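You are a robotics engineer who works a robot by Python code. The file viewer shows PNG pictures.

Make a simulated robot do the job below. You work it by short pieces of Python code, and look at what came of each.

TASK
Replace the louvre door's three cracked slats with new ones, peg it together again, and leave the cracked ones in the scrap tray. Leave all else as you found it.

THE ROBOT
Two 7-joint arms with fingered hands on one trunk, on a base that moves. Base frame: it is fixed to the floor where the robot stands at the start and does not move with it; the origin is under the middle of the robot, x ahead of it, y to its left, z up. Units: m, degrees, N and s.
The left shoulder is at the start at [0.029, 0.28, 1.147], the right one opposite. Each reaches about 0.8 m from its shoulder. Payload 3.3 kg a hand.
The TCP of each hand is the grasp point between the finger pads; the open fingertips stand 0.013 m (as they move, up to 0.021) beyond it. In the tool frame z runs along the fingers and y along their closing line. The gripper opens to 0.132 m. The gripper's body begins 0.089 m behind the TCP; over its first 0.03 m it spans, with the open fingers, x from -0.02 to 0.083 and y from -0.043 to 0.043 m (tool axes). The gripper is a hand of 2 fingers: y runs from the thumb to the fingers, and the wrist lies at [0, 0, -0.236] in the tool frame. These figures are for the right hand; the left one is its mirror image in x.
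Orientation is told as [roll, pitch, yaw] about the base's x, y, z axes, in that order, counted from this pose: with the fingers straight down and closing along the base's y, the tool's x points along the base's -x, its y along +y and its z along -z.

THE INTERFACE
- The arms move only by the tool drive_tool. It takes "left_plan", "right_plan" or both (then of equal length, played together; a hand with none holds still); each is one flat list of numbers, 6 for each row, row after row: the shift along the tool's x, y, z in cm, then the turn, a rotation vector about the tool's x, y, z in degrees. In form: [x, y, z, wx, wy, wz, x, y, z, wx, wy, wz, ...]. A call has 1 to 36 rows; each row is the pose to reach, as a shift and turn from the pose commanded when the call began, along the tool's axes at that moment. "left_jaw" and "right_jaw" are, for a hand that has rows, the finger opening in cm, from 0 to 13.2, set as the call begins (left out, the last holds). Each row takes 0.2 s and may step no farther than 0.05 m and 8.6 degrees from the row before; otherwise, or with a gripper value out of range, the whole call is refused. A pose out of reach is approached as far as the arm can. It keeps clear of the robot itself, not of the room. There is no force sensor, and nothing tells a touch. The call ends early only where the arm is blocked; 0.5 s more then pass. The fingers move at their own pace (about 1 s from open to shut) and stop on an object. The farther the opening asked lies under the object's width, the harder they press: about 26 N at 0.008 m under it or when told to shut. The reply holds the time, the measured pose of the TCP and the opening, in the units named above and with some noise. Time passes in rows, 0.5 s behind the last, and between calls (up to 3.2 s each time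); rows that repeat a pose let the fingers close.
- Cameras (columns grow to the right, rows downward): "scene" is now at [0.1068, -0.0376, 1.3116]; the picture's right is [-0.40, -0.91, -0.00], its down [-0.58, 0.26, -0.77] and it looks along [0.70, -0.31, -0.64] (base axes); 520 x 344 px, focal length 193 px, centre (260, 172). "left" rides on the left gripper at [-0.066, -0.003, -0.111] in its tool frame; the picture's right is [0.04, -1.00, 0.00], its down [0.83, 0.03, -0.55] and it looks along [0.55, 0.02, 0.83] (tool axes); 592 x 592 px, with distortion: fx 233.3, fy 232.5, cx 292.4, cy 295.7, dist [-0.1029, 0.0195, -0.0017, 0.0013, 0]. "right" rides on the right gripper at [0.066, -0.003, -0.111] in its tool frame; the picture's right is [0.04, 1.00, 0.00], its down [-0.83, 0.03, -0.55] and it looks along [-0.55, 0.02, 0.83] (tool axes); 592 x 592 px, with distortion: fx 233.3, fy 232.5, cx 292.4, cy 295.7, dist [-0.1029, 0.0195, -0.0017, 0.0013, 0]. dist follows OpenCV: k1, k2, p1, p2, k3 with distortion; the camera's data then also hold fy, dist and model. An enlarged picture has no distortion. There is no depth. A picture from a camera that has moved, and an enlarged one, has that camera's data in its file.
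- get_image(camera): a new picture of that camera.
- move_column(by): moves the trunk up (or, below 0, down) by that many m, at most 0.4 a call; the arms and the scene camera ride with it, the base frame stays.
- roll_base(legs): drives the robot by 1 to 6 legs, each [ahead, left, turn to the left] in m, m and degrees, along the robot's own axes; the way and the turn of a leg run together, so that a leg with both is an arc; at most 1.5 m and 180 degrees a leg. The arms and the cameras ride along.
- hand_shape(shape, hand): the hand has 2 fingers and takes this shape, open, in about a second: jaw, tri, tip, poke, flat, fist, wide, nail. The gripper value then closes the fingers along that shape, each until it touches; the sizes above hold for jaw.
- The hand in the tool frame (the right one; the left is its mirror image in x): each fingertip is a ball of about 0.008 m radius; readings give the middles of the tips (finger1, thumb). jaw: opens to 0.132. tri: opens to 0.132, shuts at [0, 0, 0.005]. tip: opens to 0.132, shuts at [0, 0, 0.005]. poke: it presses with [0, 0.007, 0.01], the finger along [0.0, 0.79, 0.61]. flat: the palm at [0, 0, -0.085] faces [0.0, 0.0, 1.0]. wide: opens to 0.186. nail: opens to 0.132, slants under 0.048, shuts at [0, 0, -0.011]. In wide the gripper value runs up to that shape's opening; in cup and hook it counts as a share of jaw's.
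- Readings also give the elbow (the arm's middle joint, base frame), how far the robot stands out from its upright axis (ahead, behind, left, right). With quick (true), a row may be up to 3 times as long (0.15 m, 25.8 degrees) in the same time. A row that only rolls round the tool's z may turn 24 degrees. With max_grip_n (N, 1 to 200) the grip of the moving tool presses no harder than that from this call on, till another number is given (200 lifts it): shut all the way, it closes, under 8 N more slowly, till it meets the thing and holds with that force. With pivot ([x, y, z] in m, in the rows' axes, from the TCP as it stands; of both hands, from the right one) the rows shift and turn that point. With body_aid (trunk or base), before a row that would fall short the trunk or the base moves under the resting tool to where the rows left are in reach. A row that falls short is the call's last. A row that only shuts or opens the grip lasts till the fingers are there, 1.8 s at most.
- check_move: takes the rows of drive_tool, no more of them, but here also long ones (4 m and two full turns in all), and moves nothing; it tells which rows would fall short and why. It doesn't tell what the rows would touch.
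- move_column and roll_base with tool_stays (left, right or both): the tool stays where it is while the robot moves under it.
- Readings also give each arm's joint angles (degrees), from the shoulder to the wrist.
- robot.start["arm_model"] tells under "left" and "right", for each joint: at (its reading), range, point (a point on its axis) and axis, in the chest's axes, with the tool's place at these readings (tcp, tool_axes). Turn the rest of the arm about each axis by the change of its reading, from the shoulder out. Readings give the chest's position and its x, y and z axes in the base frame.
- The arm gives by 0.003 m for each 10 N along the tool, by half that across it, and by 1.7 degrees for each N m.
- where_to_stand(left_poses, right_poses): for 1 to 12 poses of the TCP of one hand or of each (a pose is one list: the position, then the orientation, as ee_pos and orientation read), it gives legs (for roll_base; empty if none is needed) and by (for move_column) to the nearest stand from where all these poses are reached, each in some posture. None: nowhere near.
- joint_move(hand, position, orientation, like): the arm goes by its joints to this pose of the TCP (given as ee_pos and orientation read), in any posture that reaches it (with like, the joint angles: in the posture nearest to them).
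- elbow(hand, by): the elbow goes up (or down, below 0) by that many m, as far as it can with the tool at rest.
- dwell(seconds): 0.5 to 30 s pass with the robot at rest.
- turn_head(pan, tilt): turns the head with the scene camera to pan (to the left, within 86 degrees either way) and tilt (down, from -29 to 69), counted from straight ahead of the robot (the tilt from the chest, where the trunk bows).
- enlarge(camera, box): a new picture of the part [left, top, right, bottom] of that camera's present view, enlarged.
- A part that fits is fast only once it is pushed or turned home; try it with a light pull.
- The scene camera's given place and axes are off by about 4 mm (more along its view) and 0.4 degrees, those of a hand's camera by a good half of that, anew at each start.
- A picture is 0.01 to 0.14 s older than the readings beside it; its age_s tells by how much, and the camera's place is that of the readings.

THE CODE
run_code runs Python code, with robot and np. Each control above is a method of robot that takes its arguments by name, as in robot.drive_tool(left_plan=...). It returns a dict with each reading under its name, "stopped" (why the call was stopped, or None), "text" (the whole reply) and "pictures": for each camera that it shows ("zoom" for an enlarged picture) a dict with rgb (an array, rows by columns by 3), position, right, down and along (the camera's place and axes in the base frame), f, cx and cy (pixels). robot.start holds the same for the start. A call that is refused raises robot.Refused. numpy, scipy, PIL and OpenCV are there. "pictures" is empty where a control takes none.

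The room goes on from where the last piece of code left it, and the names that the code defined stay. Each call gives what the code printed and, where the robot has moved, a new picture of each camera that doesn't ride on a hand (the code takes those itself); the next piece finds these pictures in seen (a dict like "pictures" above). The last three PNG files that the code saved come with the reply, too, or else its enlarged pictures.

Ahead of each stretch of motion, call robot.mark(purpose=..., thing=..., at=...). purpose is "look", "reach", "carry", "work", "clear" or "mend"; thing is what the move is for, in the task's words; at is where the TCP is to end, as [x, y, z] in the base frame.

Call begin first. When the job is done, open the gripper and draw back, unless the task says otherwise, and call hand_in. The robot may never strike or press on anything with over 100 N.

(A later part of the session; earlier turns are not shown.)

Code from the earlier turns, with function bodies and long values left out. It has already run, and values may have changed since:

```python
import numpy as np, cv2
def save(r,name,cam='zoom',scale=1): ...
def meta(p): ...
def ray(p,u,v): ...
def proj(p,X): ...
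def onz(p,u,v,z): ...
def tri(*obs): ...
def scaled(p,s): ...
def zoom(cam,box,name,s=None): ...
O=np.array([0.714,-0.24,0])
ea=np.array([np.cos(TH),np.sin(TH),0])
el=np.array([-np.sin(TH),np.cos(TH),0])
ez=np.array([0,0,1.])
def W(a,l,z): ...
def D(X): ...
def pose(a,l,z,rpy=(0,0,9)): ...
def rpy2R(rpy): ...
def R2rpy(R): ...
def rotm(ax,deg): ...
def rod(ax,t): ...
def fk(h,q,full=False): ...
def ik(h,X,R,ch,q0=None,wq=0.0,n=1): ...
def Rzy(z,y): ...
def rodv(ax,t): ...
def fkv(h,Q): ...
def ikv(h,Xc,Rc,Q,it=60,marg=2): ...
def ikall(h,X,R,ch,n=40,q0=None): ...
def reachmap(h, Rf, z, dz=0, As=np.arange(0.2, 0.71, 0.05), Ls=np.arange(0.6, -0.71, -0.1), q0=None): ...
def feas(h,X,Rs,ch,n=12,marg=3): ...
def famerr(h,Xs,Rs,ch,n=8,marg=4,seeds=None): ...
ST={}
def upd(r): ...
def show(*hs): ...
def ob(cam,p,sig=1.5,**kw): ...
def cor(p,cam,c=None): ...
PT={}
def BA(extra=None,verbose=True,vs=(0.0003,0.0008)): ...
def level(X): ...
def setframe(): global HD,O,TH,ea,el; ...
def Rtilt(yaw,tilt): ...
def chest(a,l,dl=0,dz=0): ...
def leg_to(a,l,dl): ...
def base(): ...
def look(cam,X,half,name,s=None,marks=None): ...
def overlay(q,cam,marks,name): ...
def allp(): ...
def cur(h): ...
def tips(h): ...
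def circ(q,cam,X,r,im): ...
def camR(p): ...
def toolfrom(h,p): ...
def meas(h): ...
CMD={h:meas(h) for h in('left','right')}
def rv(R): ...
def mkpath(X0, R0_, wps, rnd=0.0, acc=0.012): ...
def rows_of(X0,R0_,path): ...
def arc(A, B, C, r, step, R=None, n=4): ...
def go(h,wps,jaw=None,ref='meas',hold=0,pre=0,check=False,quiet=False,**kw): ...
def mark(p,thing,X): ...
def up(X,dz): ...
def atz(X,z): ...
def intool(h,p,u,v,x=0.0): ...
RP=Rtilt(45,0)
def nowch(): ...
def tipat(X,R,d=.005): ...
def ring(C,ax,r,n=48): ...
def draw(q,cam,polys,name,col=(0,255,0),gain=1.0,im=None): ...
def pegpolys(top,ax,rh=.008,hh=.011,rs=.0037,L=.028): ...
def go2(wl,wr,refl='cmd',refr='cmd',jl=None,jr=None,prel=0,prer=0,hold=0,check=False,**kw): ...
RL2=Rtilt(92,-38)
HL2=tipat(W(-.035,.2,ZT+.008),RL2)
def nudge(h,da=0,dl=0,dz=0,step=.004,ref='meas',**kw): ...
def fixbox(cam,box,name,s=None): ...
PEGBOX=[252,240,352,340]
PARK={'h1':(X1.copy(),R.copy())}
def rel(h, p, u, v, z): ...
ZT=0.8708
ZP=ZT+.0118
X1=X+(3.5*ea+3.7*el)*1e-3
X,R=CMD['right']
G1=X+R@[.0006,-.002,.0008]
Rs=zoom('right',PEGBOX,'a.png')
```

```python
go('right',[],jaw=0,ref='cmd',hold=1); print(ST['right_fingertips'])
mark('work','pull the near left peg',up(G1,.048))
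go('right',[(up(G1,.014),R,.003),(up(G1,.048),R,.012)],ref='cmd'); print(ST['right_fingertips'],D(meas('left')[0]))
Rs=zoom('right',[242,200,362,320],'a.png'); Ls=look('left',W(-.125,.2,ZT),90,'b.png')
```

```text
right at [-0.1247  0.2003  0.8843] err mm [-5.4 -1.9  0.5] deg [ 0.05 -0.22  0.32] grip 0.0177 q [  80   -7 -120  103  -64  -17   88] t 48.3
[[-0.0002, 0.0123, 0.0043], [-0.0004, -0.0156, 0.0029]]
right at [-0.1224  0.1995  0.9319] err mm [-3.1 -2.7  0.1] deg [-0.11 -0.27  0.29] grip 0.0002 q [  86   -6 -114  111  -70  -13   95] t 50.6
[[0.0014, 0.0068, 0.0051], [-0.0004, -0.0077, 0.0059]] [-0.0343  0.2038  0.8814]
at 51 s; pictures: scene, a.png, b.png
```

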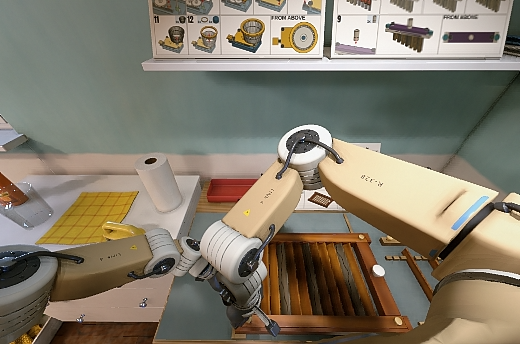

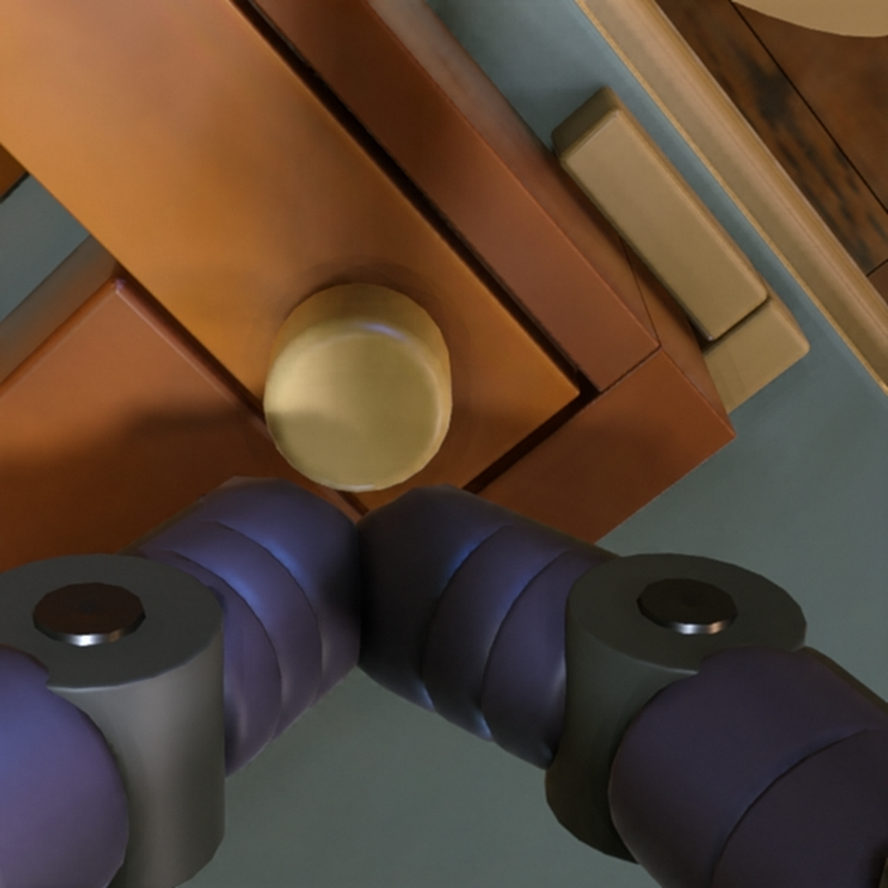

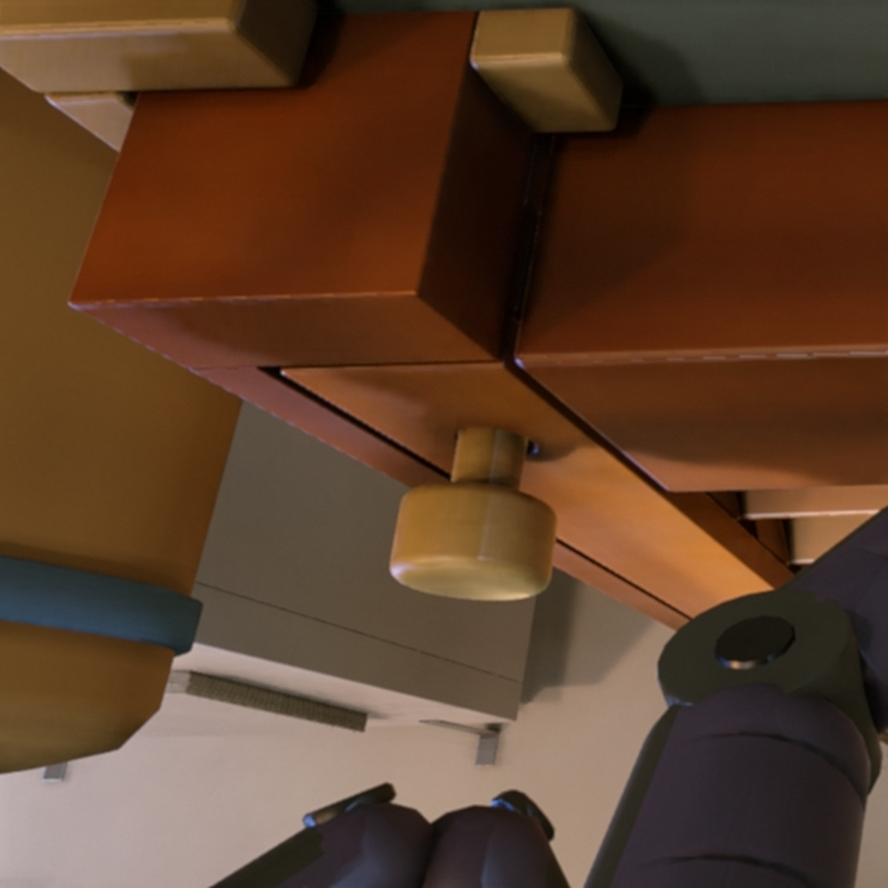

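```python
top=tri((cor(Rs,'right'),358,405),(cor(Ls,'left'),470,577)); print(D(top[0]),top[1])
# side view: heights along the peg's axis
def onvert(p,u,v,Xax):
    o,d=ray(p,u,v); t=((Xax[:2]-o[:2])@d[:2])/(d[:2]@d[:2]); return o+t*d
pl=cor(Ls,'left'); ax=top[0]
for n,u,v in [('hole',498,447),('head bottom',478,512),('top',470,577)]: print(n,D(onvert(pl,u,v,ax)))
print('corners',D(tri((cor(Rs,'right'),735,436),(pl,69,304))[0]))
print(rel('right',Rs,358,405,top[0][2]))
draw(Ls,'left',pegpolys(ax,-ez,.008,.010,.004,.0085),'a.png')
```

```text
[-0.1222  0.2006  0.8895] [0.0009, 0.0009]
hole [-0.1225  0.2008  0.8705]
head bottom [-0.1233  0.2013  0.8803]
top [-0.123   0.2011  0.8895]
corners [-0.144   0.2372  0.8699]
[  1.0037   0.584  -42.3375]
at 51 s; pictures: a.png
```

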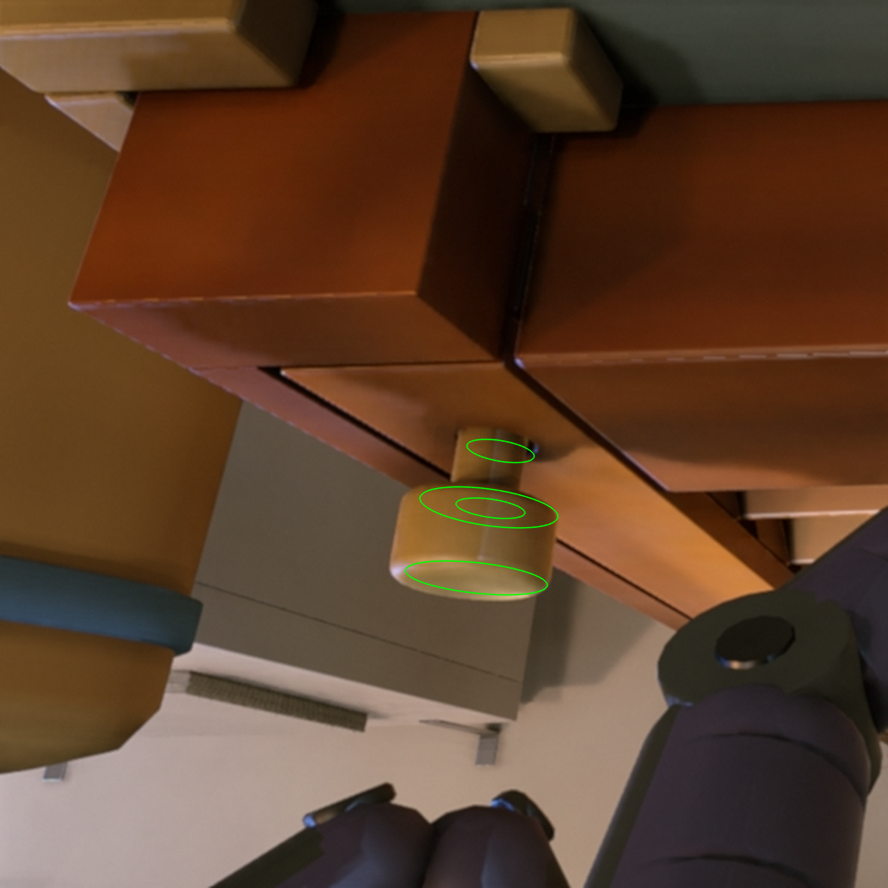

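```python
X,R=CMD['right']; G2=X+(1.0*ea+.6*el-43.0*ez)*1e-3
mark('mend','grip the near left peg again',G2)
go('right',[(up(G2,.02),R,.008),(G2,R,.008)],jaw=3.4,ref='cmd',pre=1)
print(ST['right_fingertips'])
Rs=zoom('right',PEGBOX,'a.png'); Ls=look('left',W(-.125,.2,ZT),90,'b.png')
```

```text
right at [-0.123   0.1999  0.8909] err mm [-4.7 -2.9  2.1] deg [-0.09 -0.34  0.33] grip 0.0338 q [  81   -7 -119  104  -65  -16   89] t 53.1
[[0.0006, 0.0247, 0.0049], [-0.0005, -0.0252, 0.0048]]
at 53 s; pictures: scene, a.png, b.png
```

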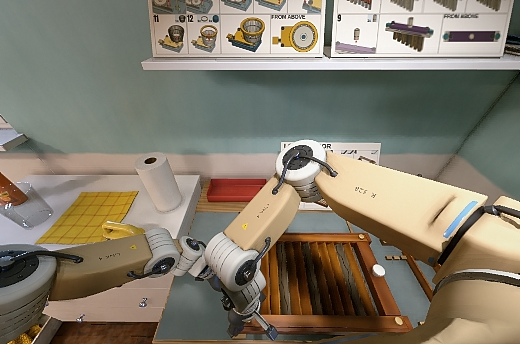

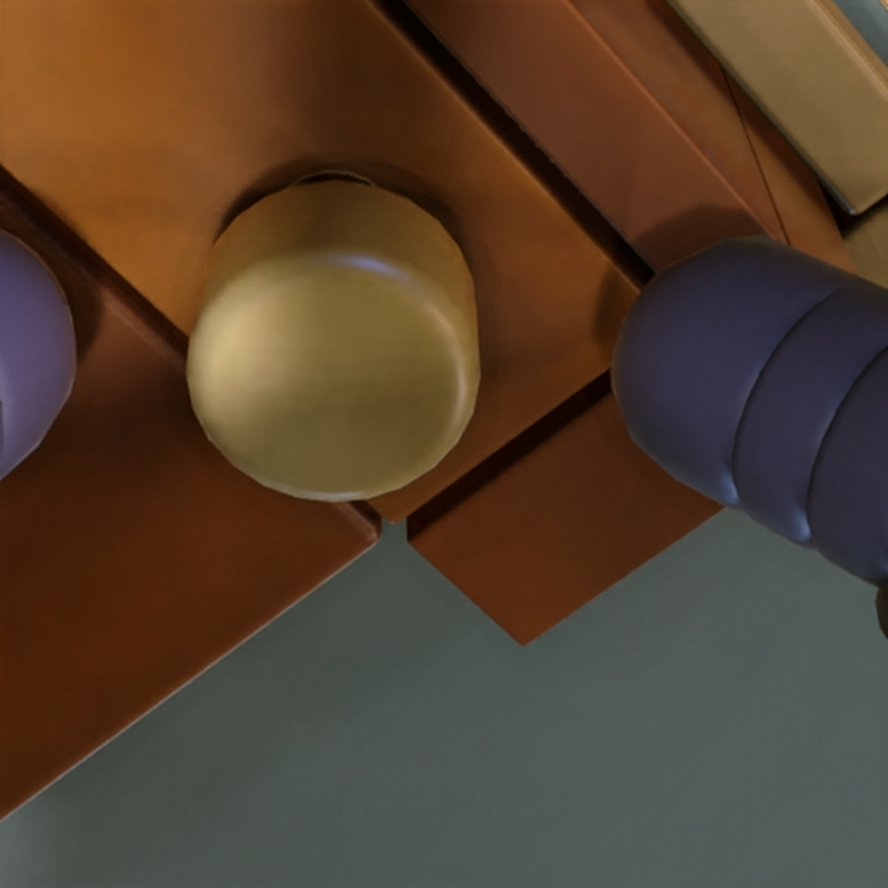

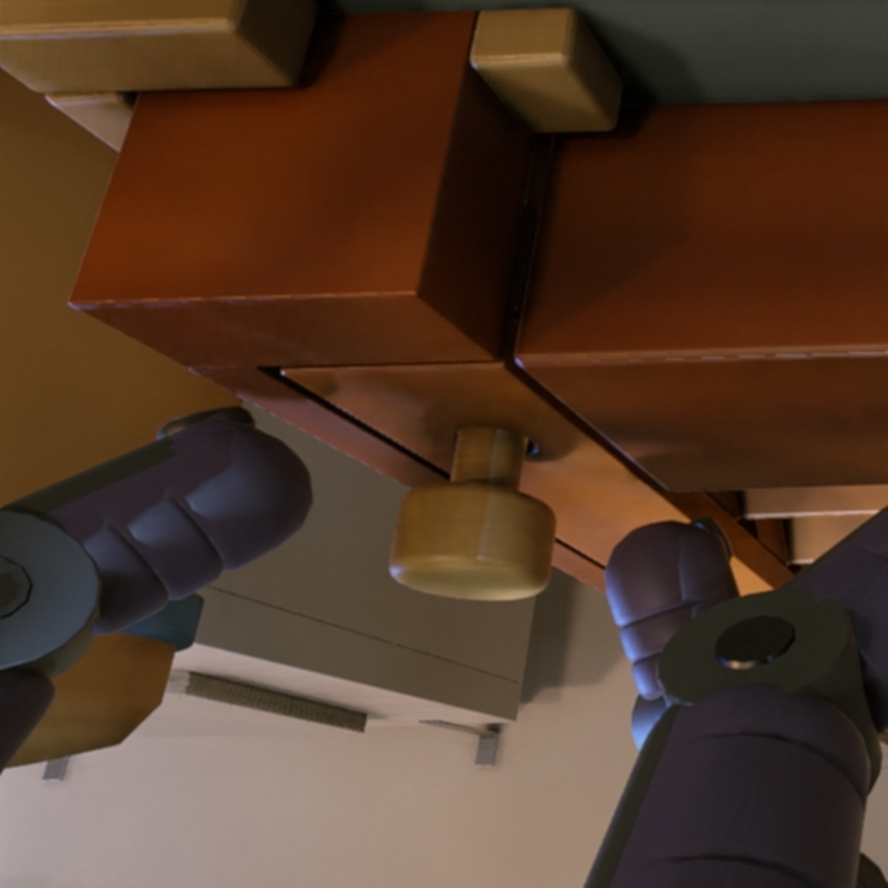

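```python
go('right',[],jaw=0,ref='cmd',hold=1); print(ST['right_fingertips'])
Ls=look('left',W(-.125,.2,ZT),90,'b.png')
mark('work','pull the near left peg',up(G2,.04))
go('right',[(up(G2,.008),R,.004),(up(G2,.038),R,.012)],ref='cmd'); print(ST['right_fingertips'],D(meas('left')[0]))
Rs=zoom('right',PEGBOX,'a.png'); Lt=look('left',W(-.125,.2,ZT+.02),90,'c.png')
```

```text
right at [-0.1221  0.2012  0.8892] err mm [-3.8 -1.6  0.4] deg [-0.07 -0.23  0.42] grip 0.0138 q [  81   -7 -119  104  -65  -16   89] t 54.6
[[0.0004, 0.013, 0.0047], [-0.0003, -0.0135, 0.0039]]
right at [-0.1225  0.1996  0.9271] err mm [-4.2 -3.2  0.3] deg [-0.06 -0.28  0.28] grip 0.0134 q [  86   -6 -115  110  -69  -13   94] t 56.3
[[0.0003, 0.0141, 0.0047], [-0.0003, -0.0135, 0.0039]] [-0.0342  0.2038  0.8814]
at 56 s; pictures: scene, b.png, a.png, c.png
```

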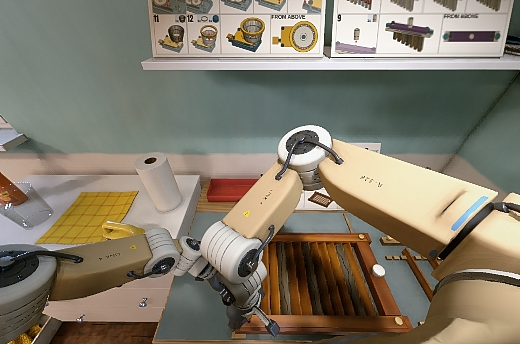

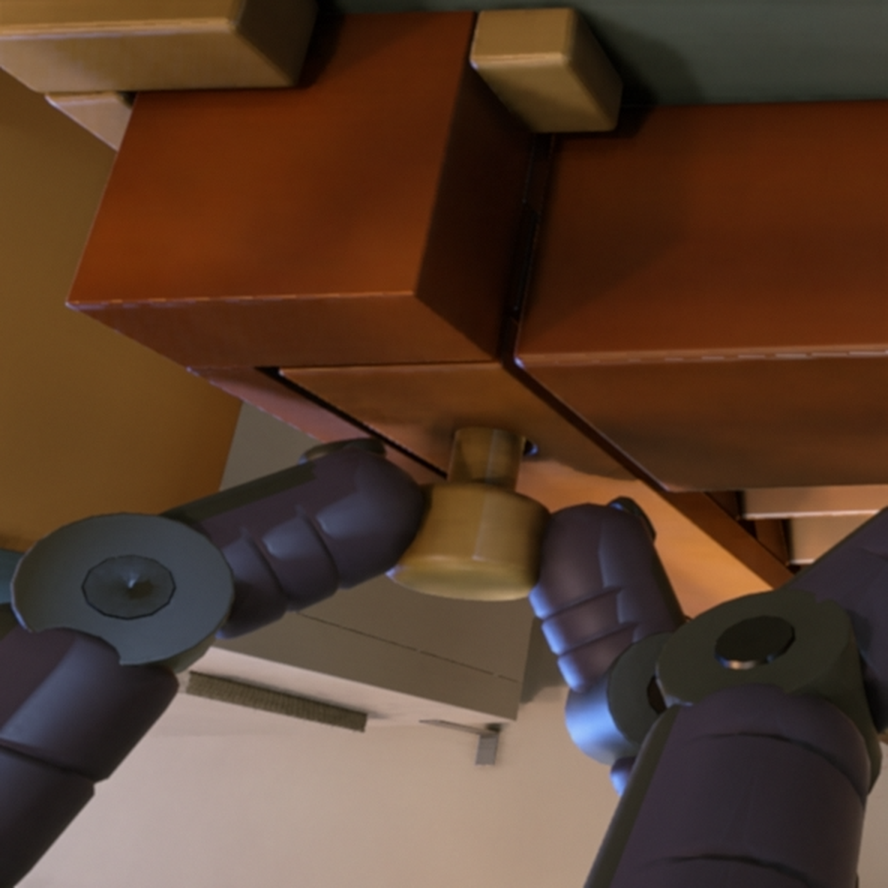

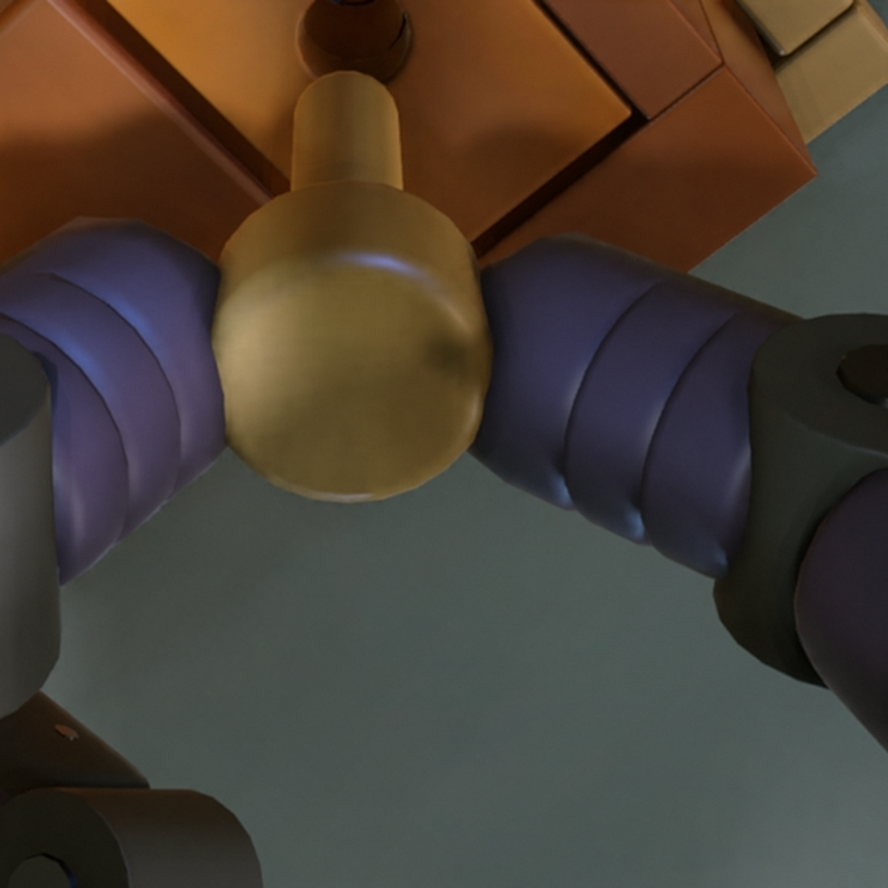

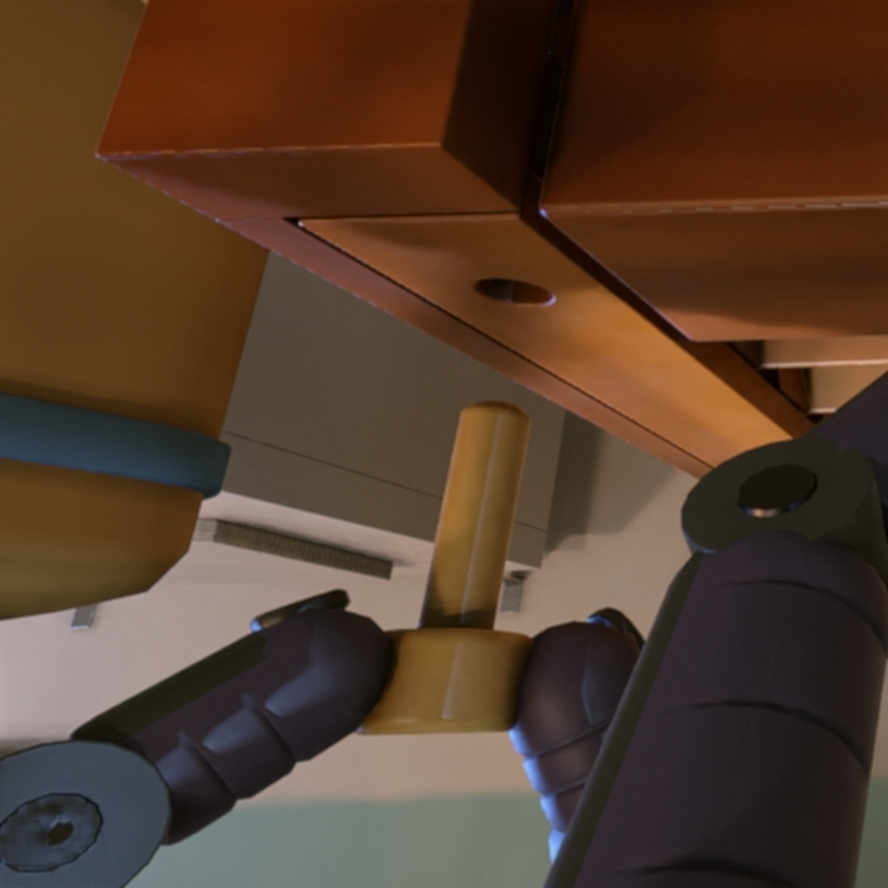

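```python
Xt,Rt=toolfrom('right',Rs)
tp_=tri((cor(Rs,'right'),346,118),(cor(Lt,'left'),495,408)); print('tip',Rt.T@(tp_[0]-Xt)*1e3,tp_[1])
pl=cor(Lt,'left'); zs=[onvert(pl,u,v,tp_[0])[2] for u,v in[(516,292),(495,406),(460,637),(440,730)]]; print(np.array(zs),np.diff(zs))
tipT=Rt.T@(tp_[0]-Xt)
# commanded offset learnt at hole 1
X1,R1=PARK['h1']; OFFB=(X1+R1@np.array([-.0027,.0013,.0415]))-atz(PT['h1'],0); OFFB[2]=0; print('offset at block',D(O+OFFB)*1e3)
ZB=.8561
H2=atz(PT['h2'],ZB+.004)+OFFB-RP@tipT
A0=CMD['right'][0]; B=atz(A0,.955); C=atz(H2,.955)
wr=arc(A0,B,C,.02,.02,RP)+arc(B,C,H2,.04,.045,RP)+[(H2,RP,.012)]
wl=[(up(HL2,.02),RL2,.012),(up(HL2,.06)+el*.03,RL2,.02)]
go2(wl,wr,check=True)
```

```text
tip [ 0.5273  0.9483 40.4229] [0.0007, 0.0007]
[0.8695 0.8864 0.9169 0.928 ] [0.0169 0.0305 0.0111]
offset at block [0.2283 1.6242 0.    ]
20 every row is in reach
left fingertips at the last pose, as now bent (base frame): [[0.641, -0.013, 0.939], [0.647, -0.011, 0.941]]
right fingertips at the last pose, as now bent (base frame): [[0.876, -0.56, 0.895], [0.899, -0.577, 0.896]]
at 56 s; pictures: scene
```

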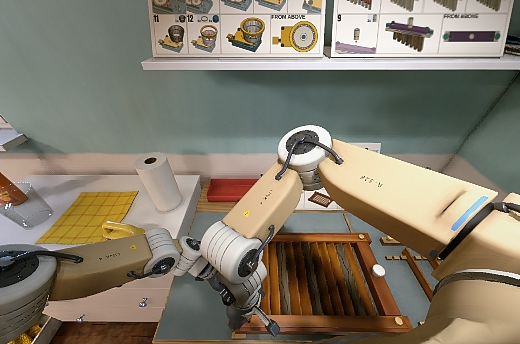

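```python
mark('carry','near left peg to the peg block',up(H2,-.025))
go2(wl,wr)
PB=[252,220,352,320]
Rs=zoom('right',PB,'a.png'); Ss=look('scene',up(PT['h2'],.01),29,'b.png')
```

```text
left at [-0.037   0.2348  0.9428] err mm [-1.9  1.7 -0.3] deg [ 0.21 -0.19 -0.03] grip 0.0 q [  84    3 -123   81  -23   18  -28] t 61.4
right at [ 0.1295 -0.3562  0.9004] err mm [-0.7 -5.1 -0.2] deg [-0.07 -0.19  0.38] grip 0.0133 q [  83   82 -123   66  -51   14  -31] t 61.4
at 61 s; pictures: scene, a.png, b.png
```

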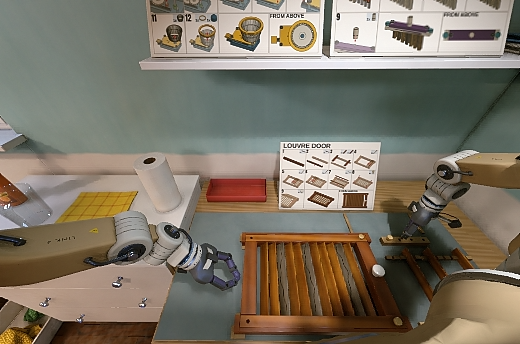

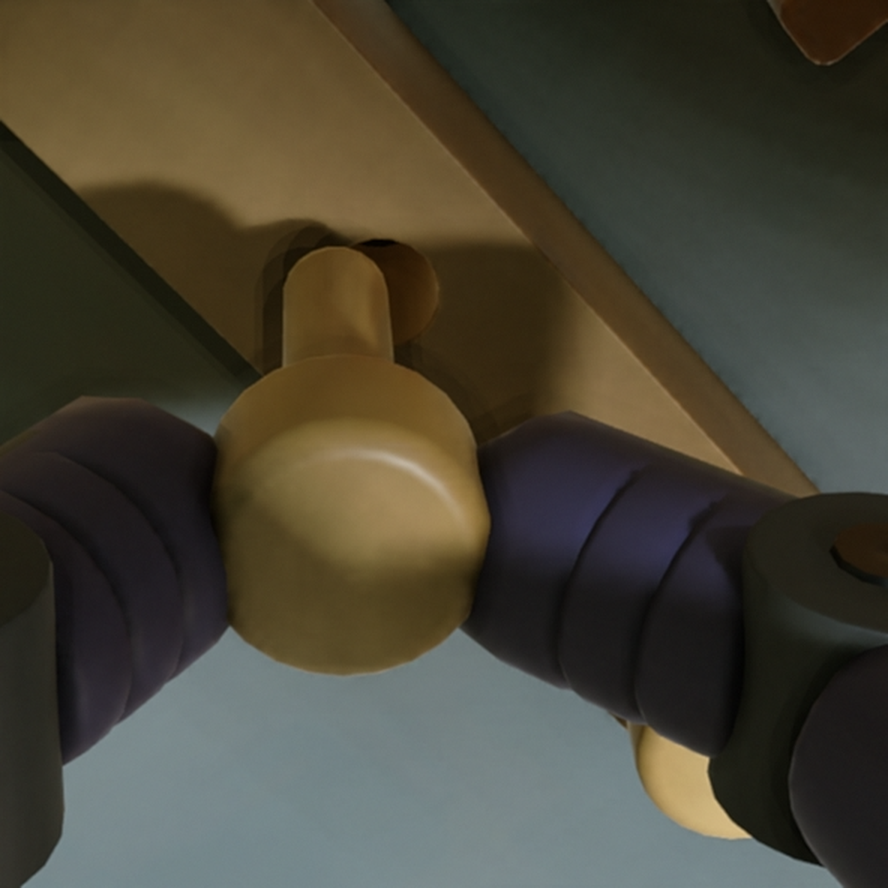

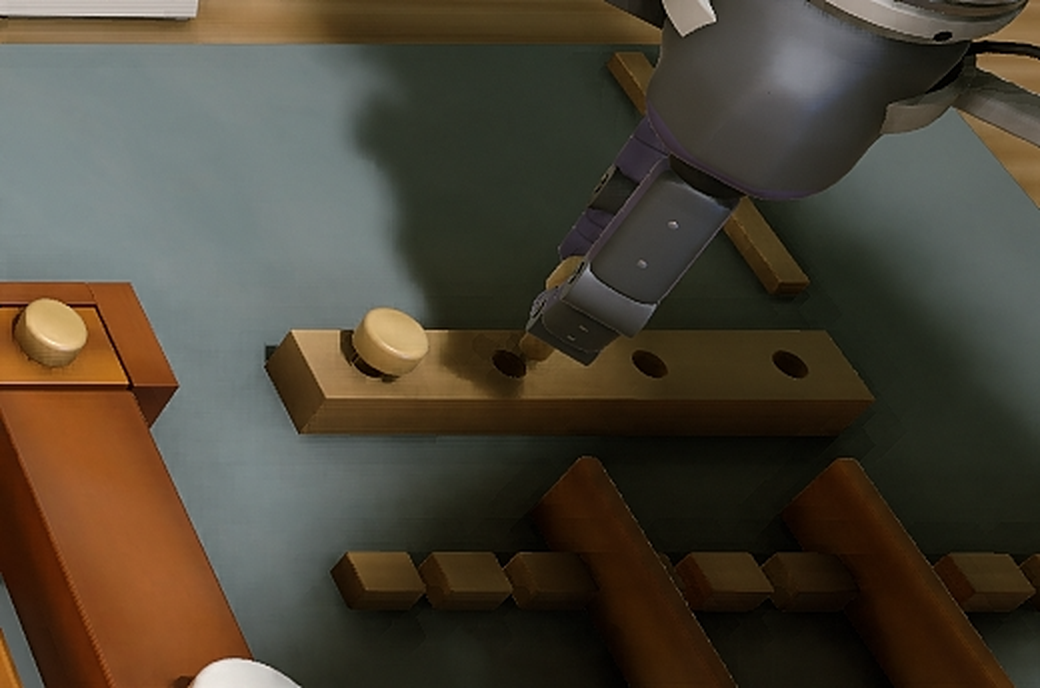

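```python
print(ST['robot x, y, heading'])
def tipoff(p,tip,hole,zh,L=.0405,h='right'):
    X,R=toolfrom(h,p); pc=cor(p,h); t=onz(pc,*tip,X[2]-L); o=onz(pc,*hole,zh); d=(D(o)-D(t))*1e3
    print('hole-tip mm',d.round(2),'tip in tool',(R.T@(t-X)*1e3).round(1)); return d
d=tipoff(Rs,(336,294),(381,293),ZB)
t2=tri((cor(Rs,'right'),336,294),(cor(Ss,'scene'),533,348));h2=tri((cor(Rs,'right'),381,293),(cor(Ss,'scene'),509,363)); print((D(h2[0])-D(t2[0]))*1e3,D(t2[0]),D(h2[0]))
```

```text
[0.3382, -0.1263, 32.5]
hole-tip mm [-1.59  3.51 -3.76] tip in tool [ 0.6 -0.6 40.5]
[-0.6861  4.5721 -7.3012] [ 0.1292 -0.3579  0.8629] [ 0.1285 -0.3533  0.8556]
at 61 s; pictures: none, as the robot has not moved
```

```python
nudge('right',-1.4,3.8,-2.5,ref='cmd')
Rs=zoom('right',PB,'a.png'); Ss=look('scene',up(PT['h2'],.01),29,'b.png')
```

```text
right at [ 0.1272 -0.3497  0.8988] err mm [-1.6 -2.4  0.8] deg [ 0.01 -0.19  0.4 ] grip 0.0133 q [  83   82 -123   68  -51   13  -30] t 62.1
at 62 s; pictures: scene, a.png, b.png
```

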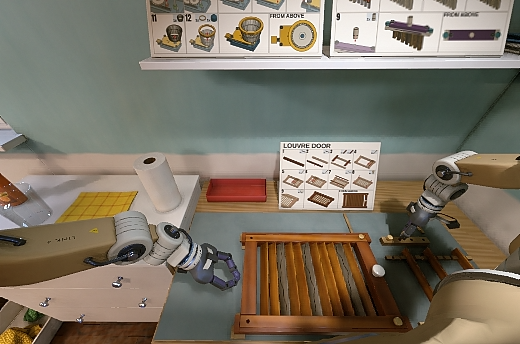

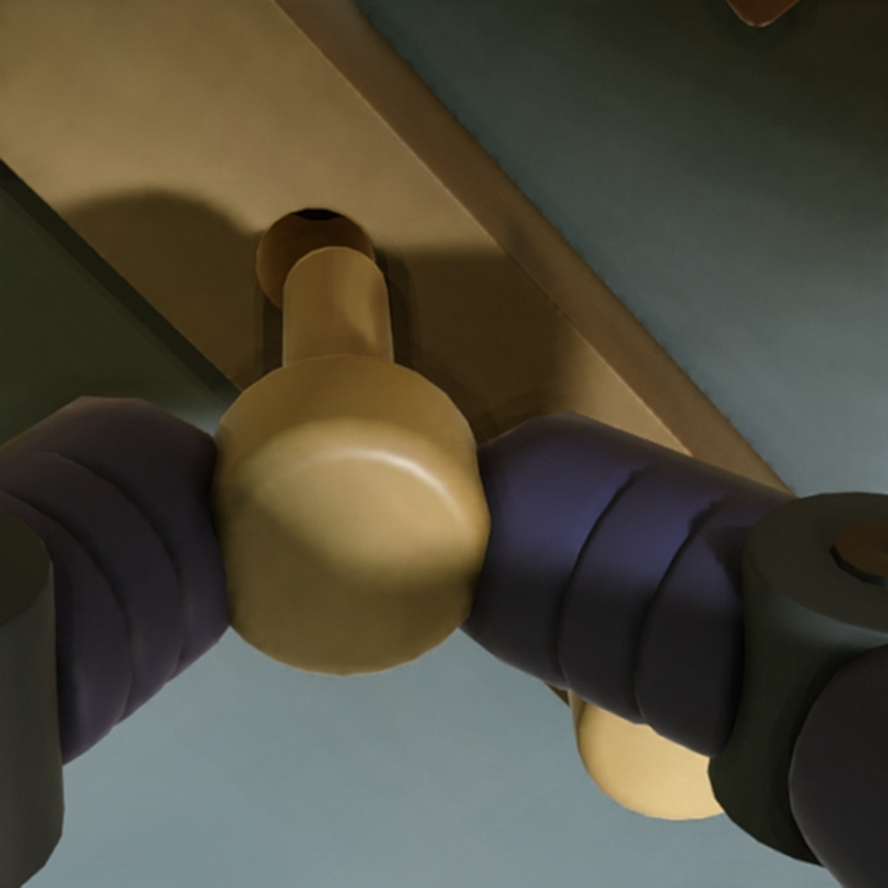

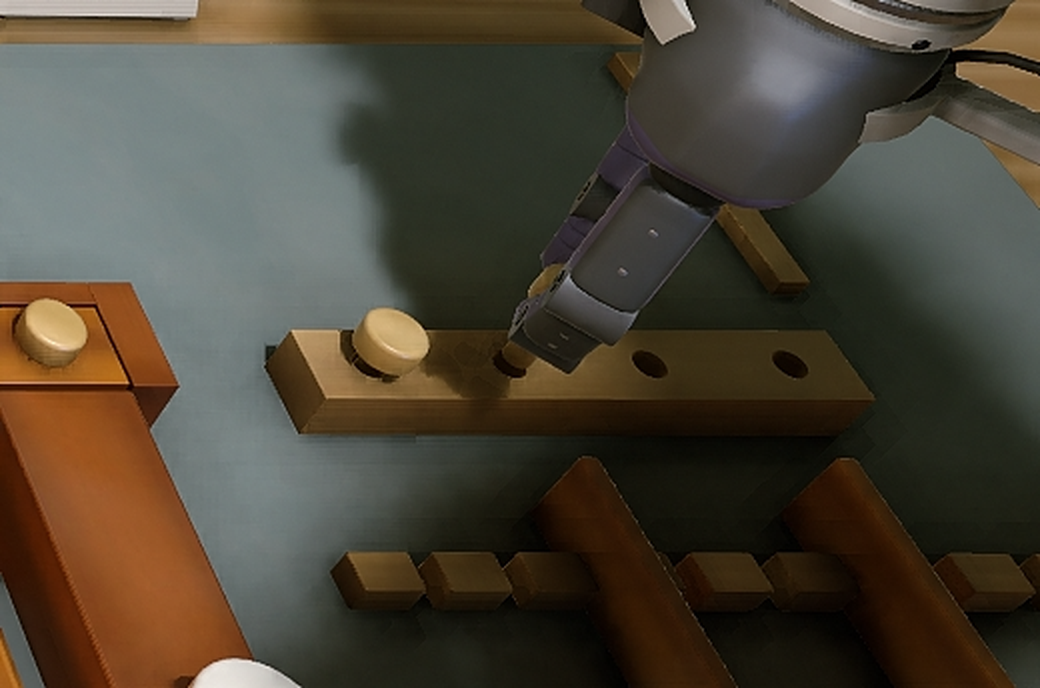

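```python
d=tipoff(Rs,(336,294),(316,263),ZB)
t2=tri((cor(Rs,'right'),336,294),(cor(Ss,'scene'),516,356));h2=tri((cor(Rs,'right'),316,263),(cor(Ss,'scene'),509,363)); print((D(h2[0])-D(t2[0]))*1e3,D(t2[0]),D(h2[0]))
```

```text
hole-tip mm [ 0.07 -2.27 -2.24] tip in tool [ 0.6 -0.6 40.5]
[ 1.1348 -1.1407 -5.8908] [ 0.1268 -0.3516  0.8623] [ 0.1279 -0.3527  0.8564]
at 62 s; pictures: none, as the robot has not moved
```

```python
Rs2=zoom('right',PB,'a.png'); Ss2=look('scene',up(PT['h2'],.01),14,'b.png',s=2)
print(Rs2['age_s'],Ss2['age_s'],Rs['age_s'],Ss['age_s'],np.abs(Rs2['rgb'].astype(float)-Rs['rgb']).mean())
Xt,Rt=toolfrom('right',Rs2); t=onz(cor(Rs2,'right'),336,294,Xt[2]-.040); o=onz(cor(Rs2,'right'),316,263,ZB)
os_=onz(cor(Ss,'scene'),509,363,ZB)
draw(Ss2,'scene',[ring(os_,ez,.0046),ring(os_+t-o,ez,.003),ring(os_+t-o+[0,0,.001],ez,.004),ring(os_+t-o+[0,0,.041],ez,.009)],'c.png',gain=1.8)
```

```text
0.018 0.026 0.018 0.026 0.958582738143549
at 62 s; pictures: a.png, b.png, c.png
```

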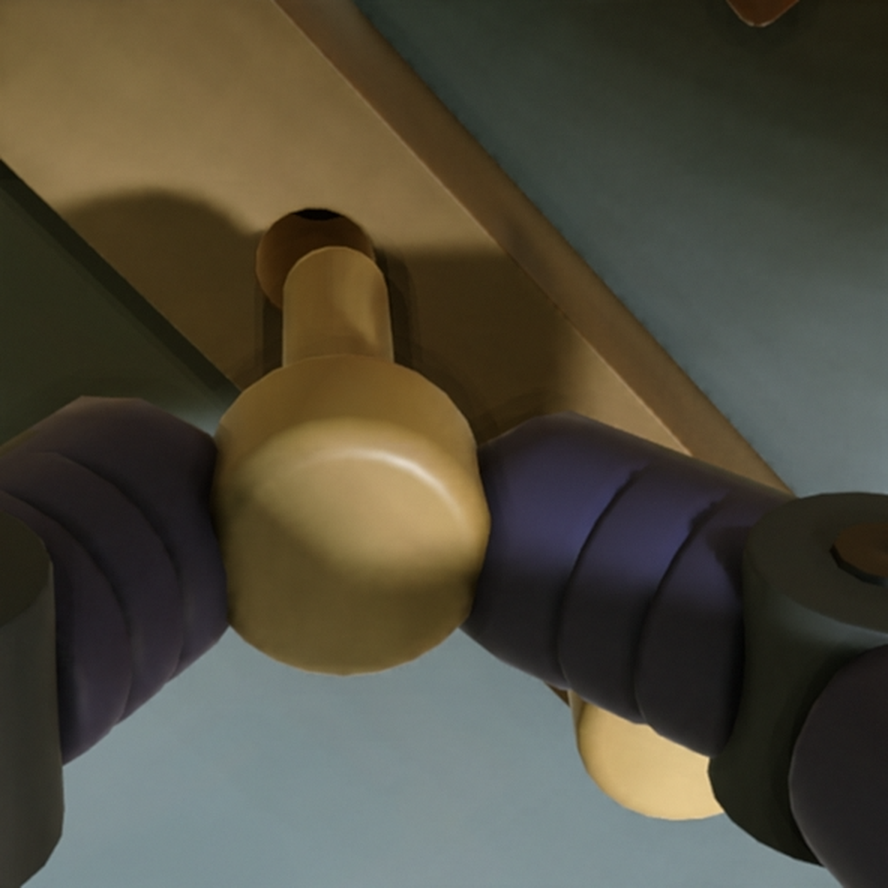

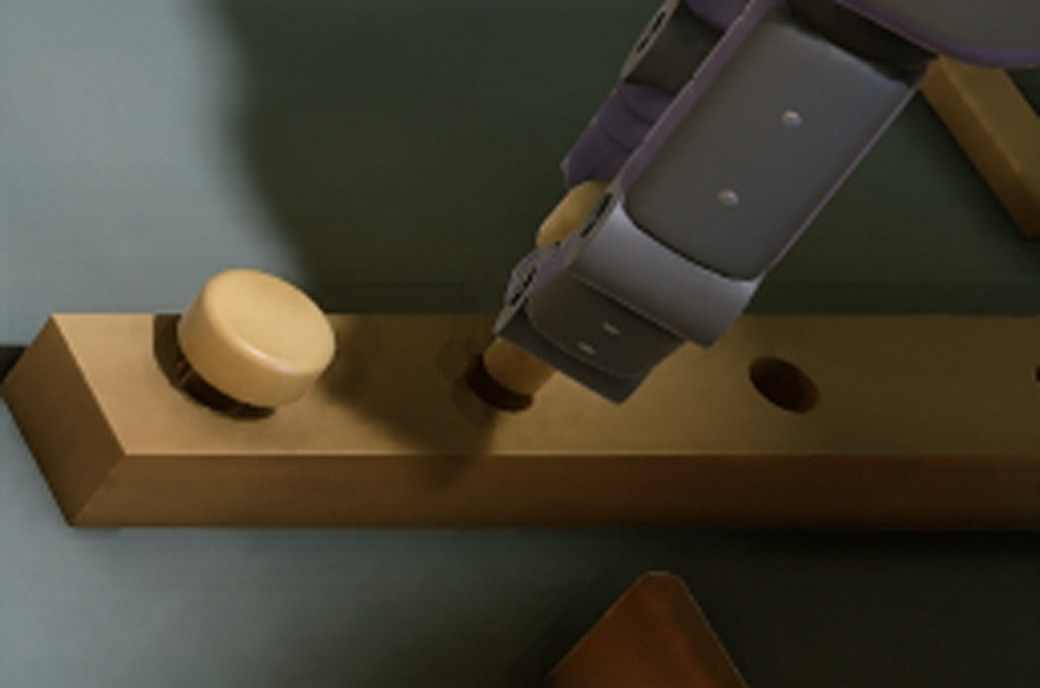

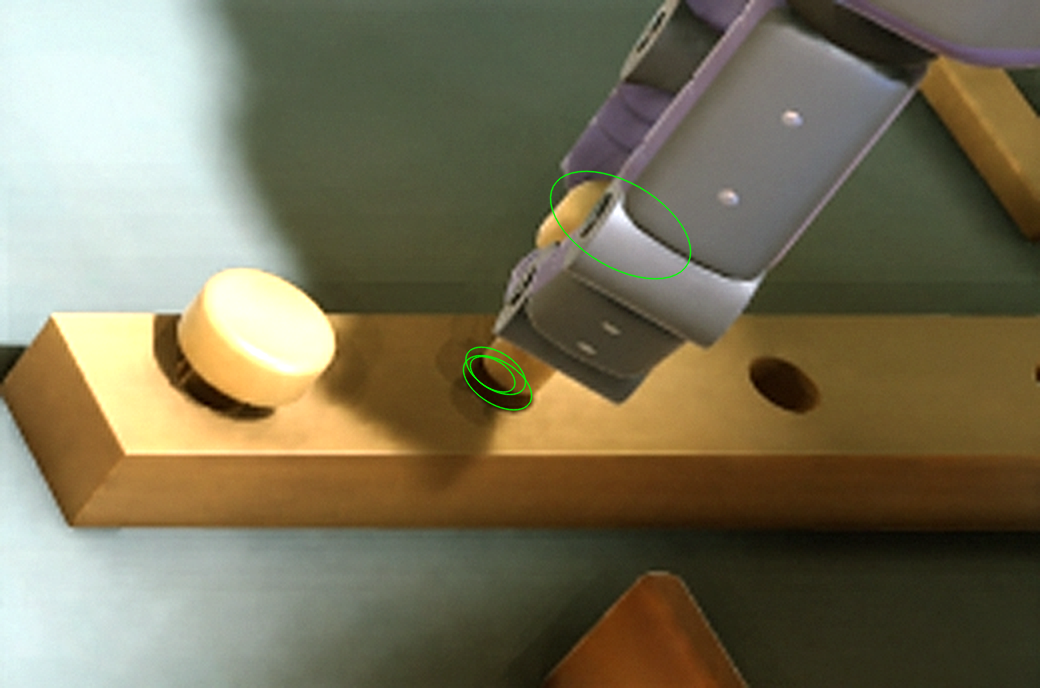

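```python
pl=cor(Lt,'left'); print(D(pl['position']),pl['f'])
tip3=tp_[0]; print(D(tip3))
hole3=onz(pl,516,292,ZT); print('hole',D(hole3))
b=onvert(pl,495,406,tip3)
draw(Lt,'left',[ring(b,ez,.003),ring(up(b,.001),ez,.004),ring(up(b,.0305),ez,.009),ring(up(b,.0305),ez,.004),ring(up(b,.0415),ez,.009),ring(onvert(pl,516,292,tip3),ez,.005)],'a.png')
```

```text
[-0.038   0.3265  0.9291] 975.0
[-0.1234  0.1998  0.8867]
hole [-0.122   0.203   0.8708]
at 62 s; pictures: a.png
```

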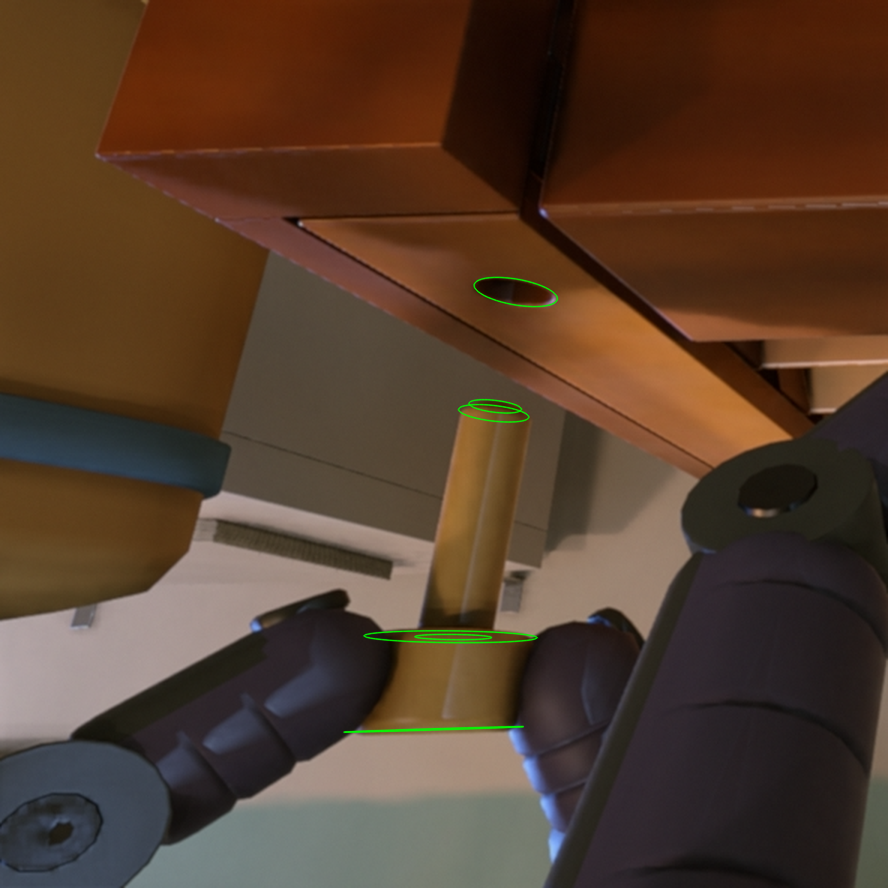

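```python
nudge('right',.9,-1.4,-4.0,ref='cmd',hold=1)
Rs=zoom('right',PB,'a.png'); Ss=look('scene',up(PT['h2'],.01),14,'b.png')
```

```text
right at [ 0.1285 -0.3512  0.8946] err mm [-1.2 -2.5  0.6] deg [-0.06 -0.13  0.37] grip 0.0133 q [  82   81 -123   67  -50   14  -30] t 62.9
at 63 s; pictures: scene, a.png, b.png
```

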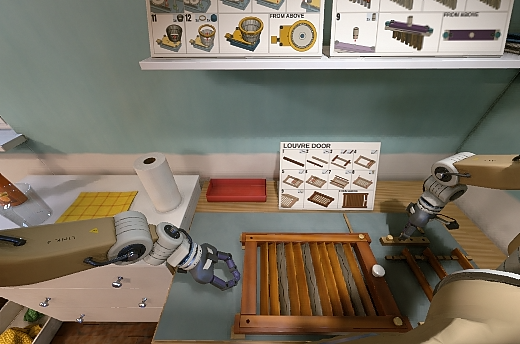

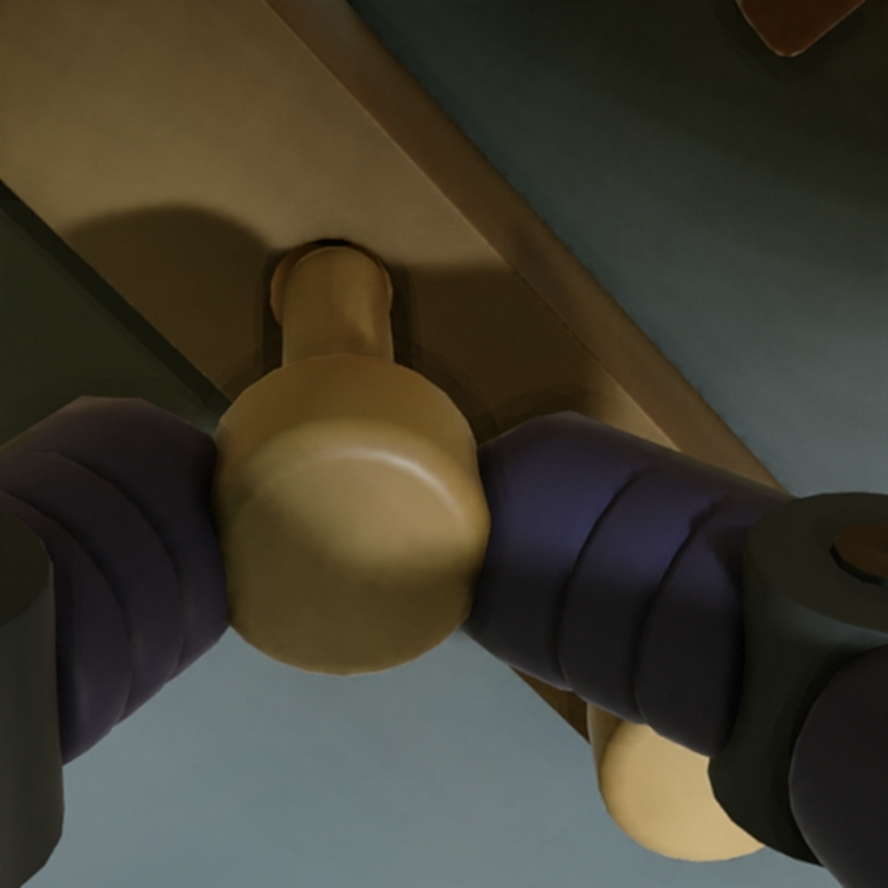

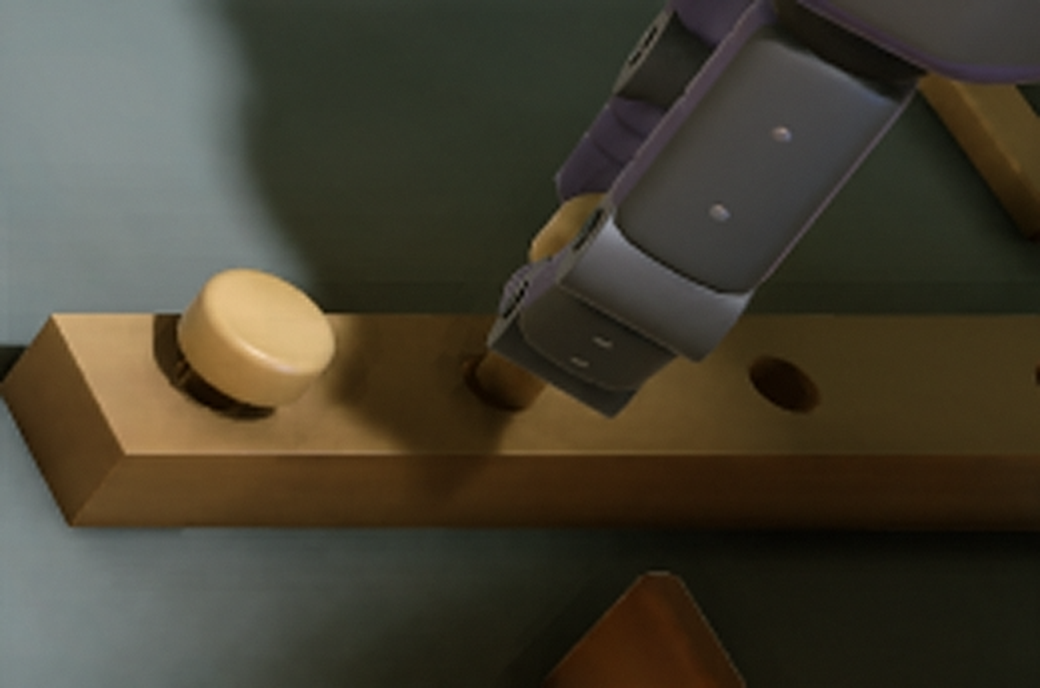

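```python
X,R=CMD['right']; X0=X+(.2*ea+.4*el)*1e-3; X1=up(X0,-.0195)
go('right',[(up(X0,-.005),R,.003),(X1,R,.006)],ref='cmd')
Rs=zoom('right',PB,'b.png')
```

```text
right at [ 0.1296 -0.3498  0.8739] err mm [-0.3 -1.5 -0.6] deg [-0.01 -0.18  0.3 ] grip 0.0133 q [  77   78 -124   64  -44   16  -27] t 64.3
at 64 s; pictures: scene, b.png
```

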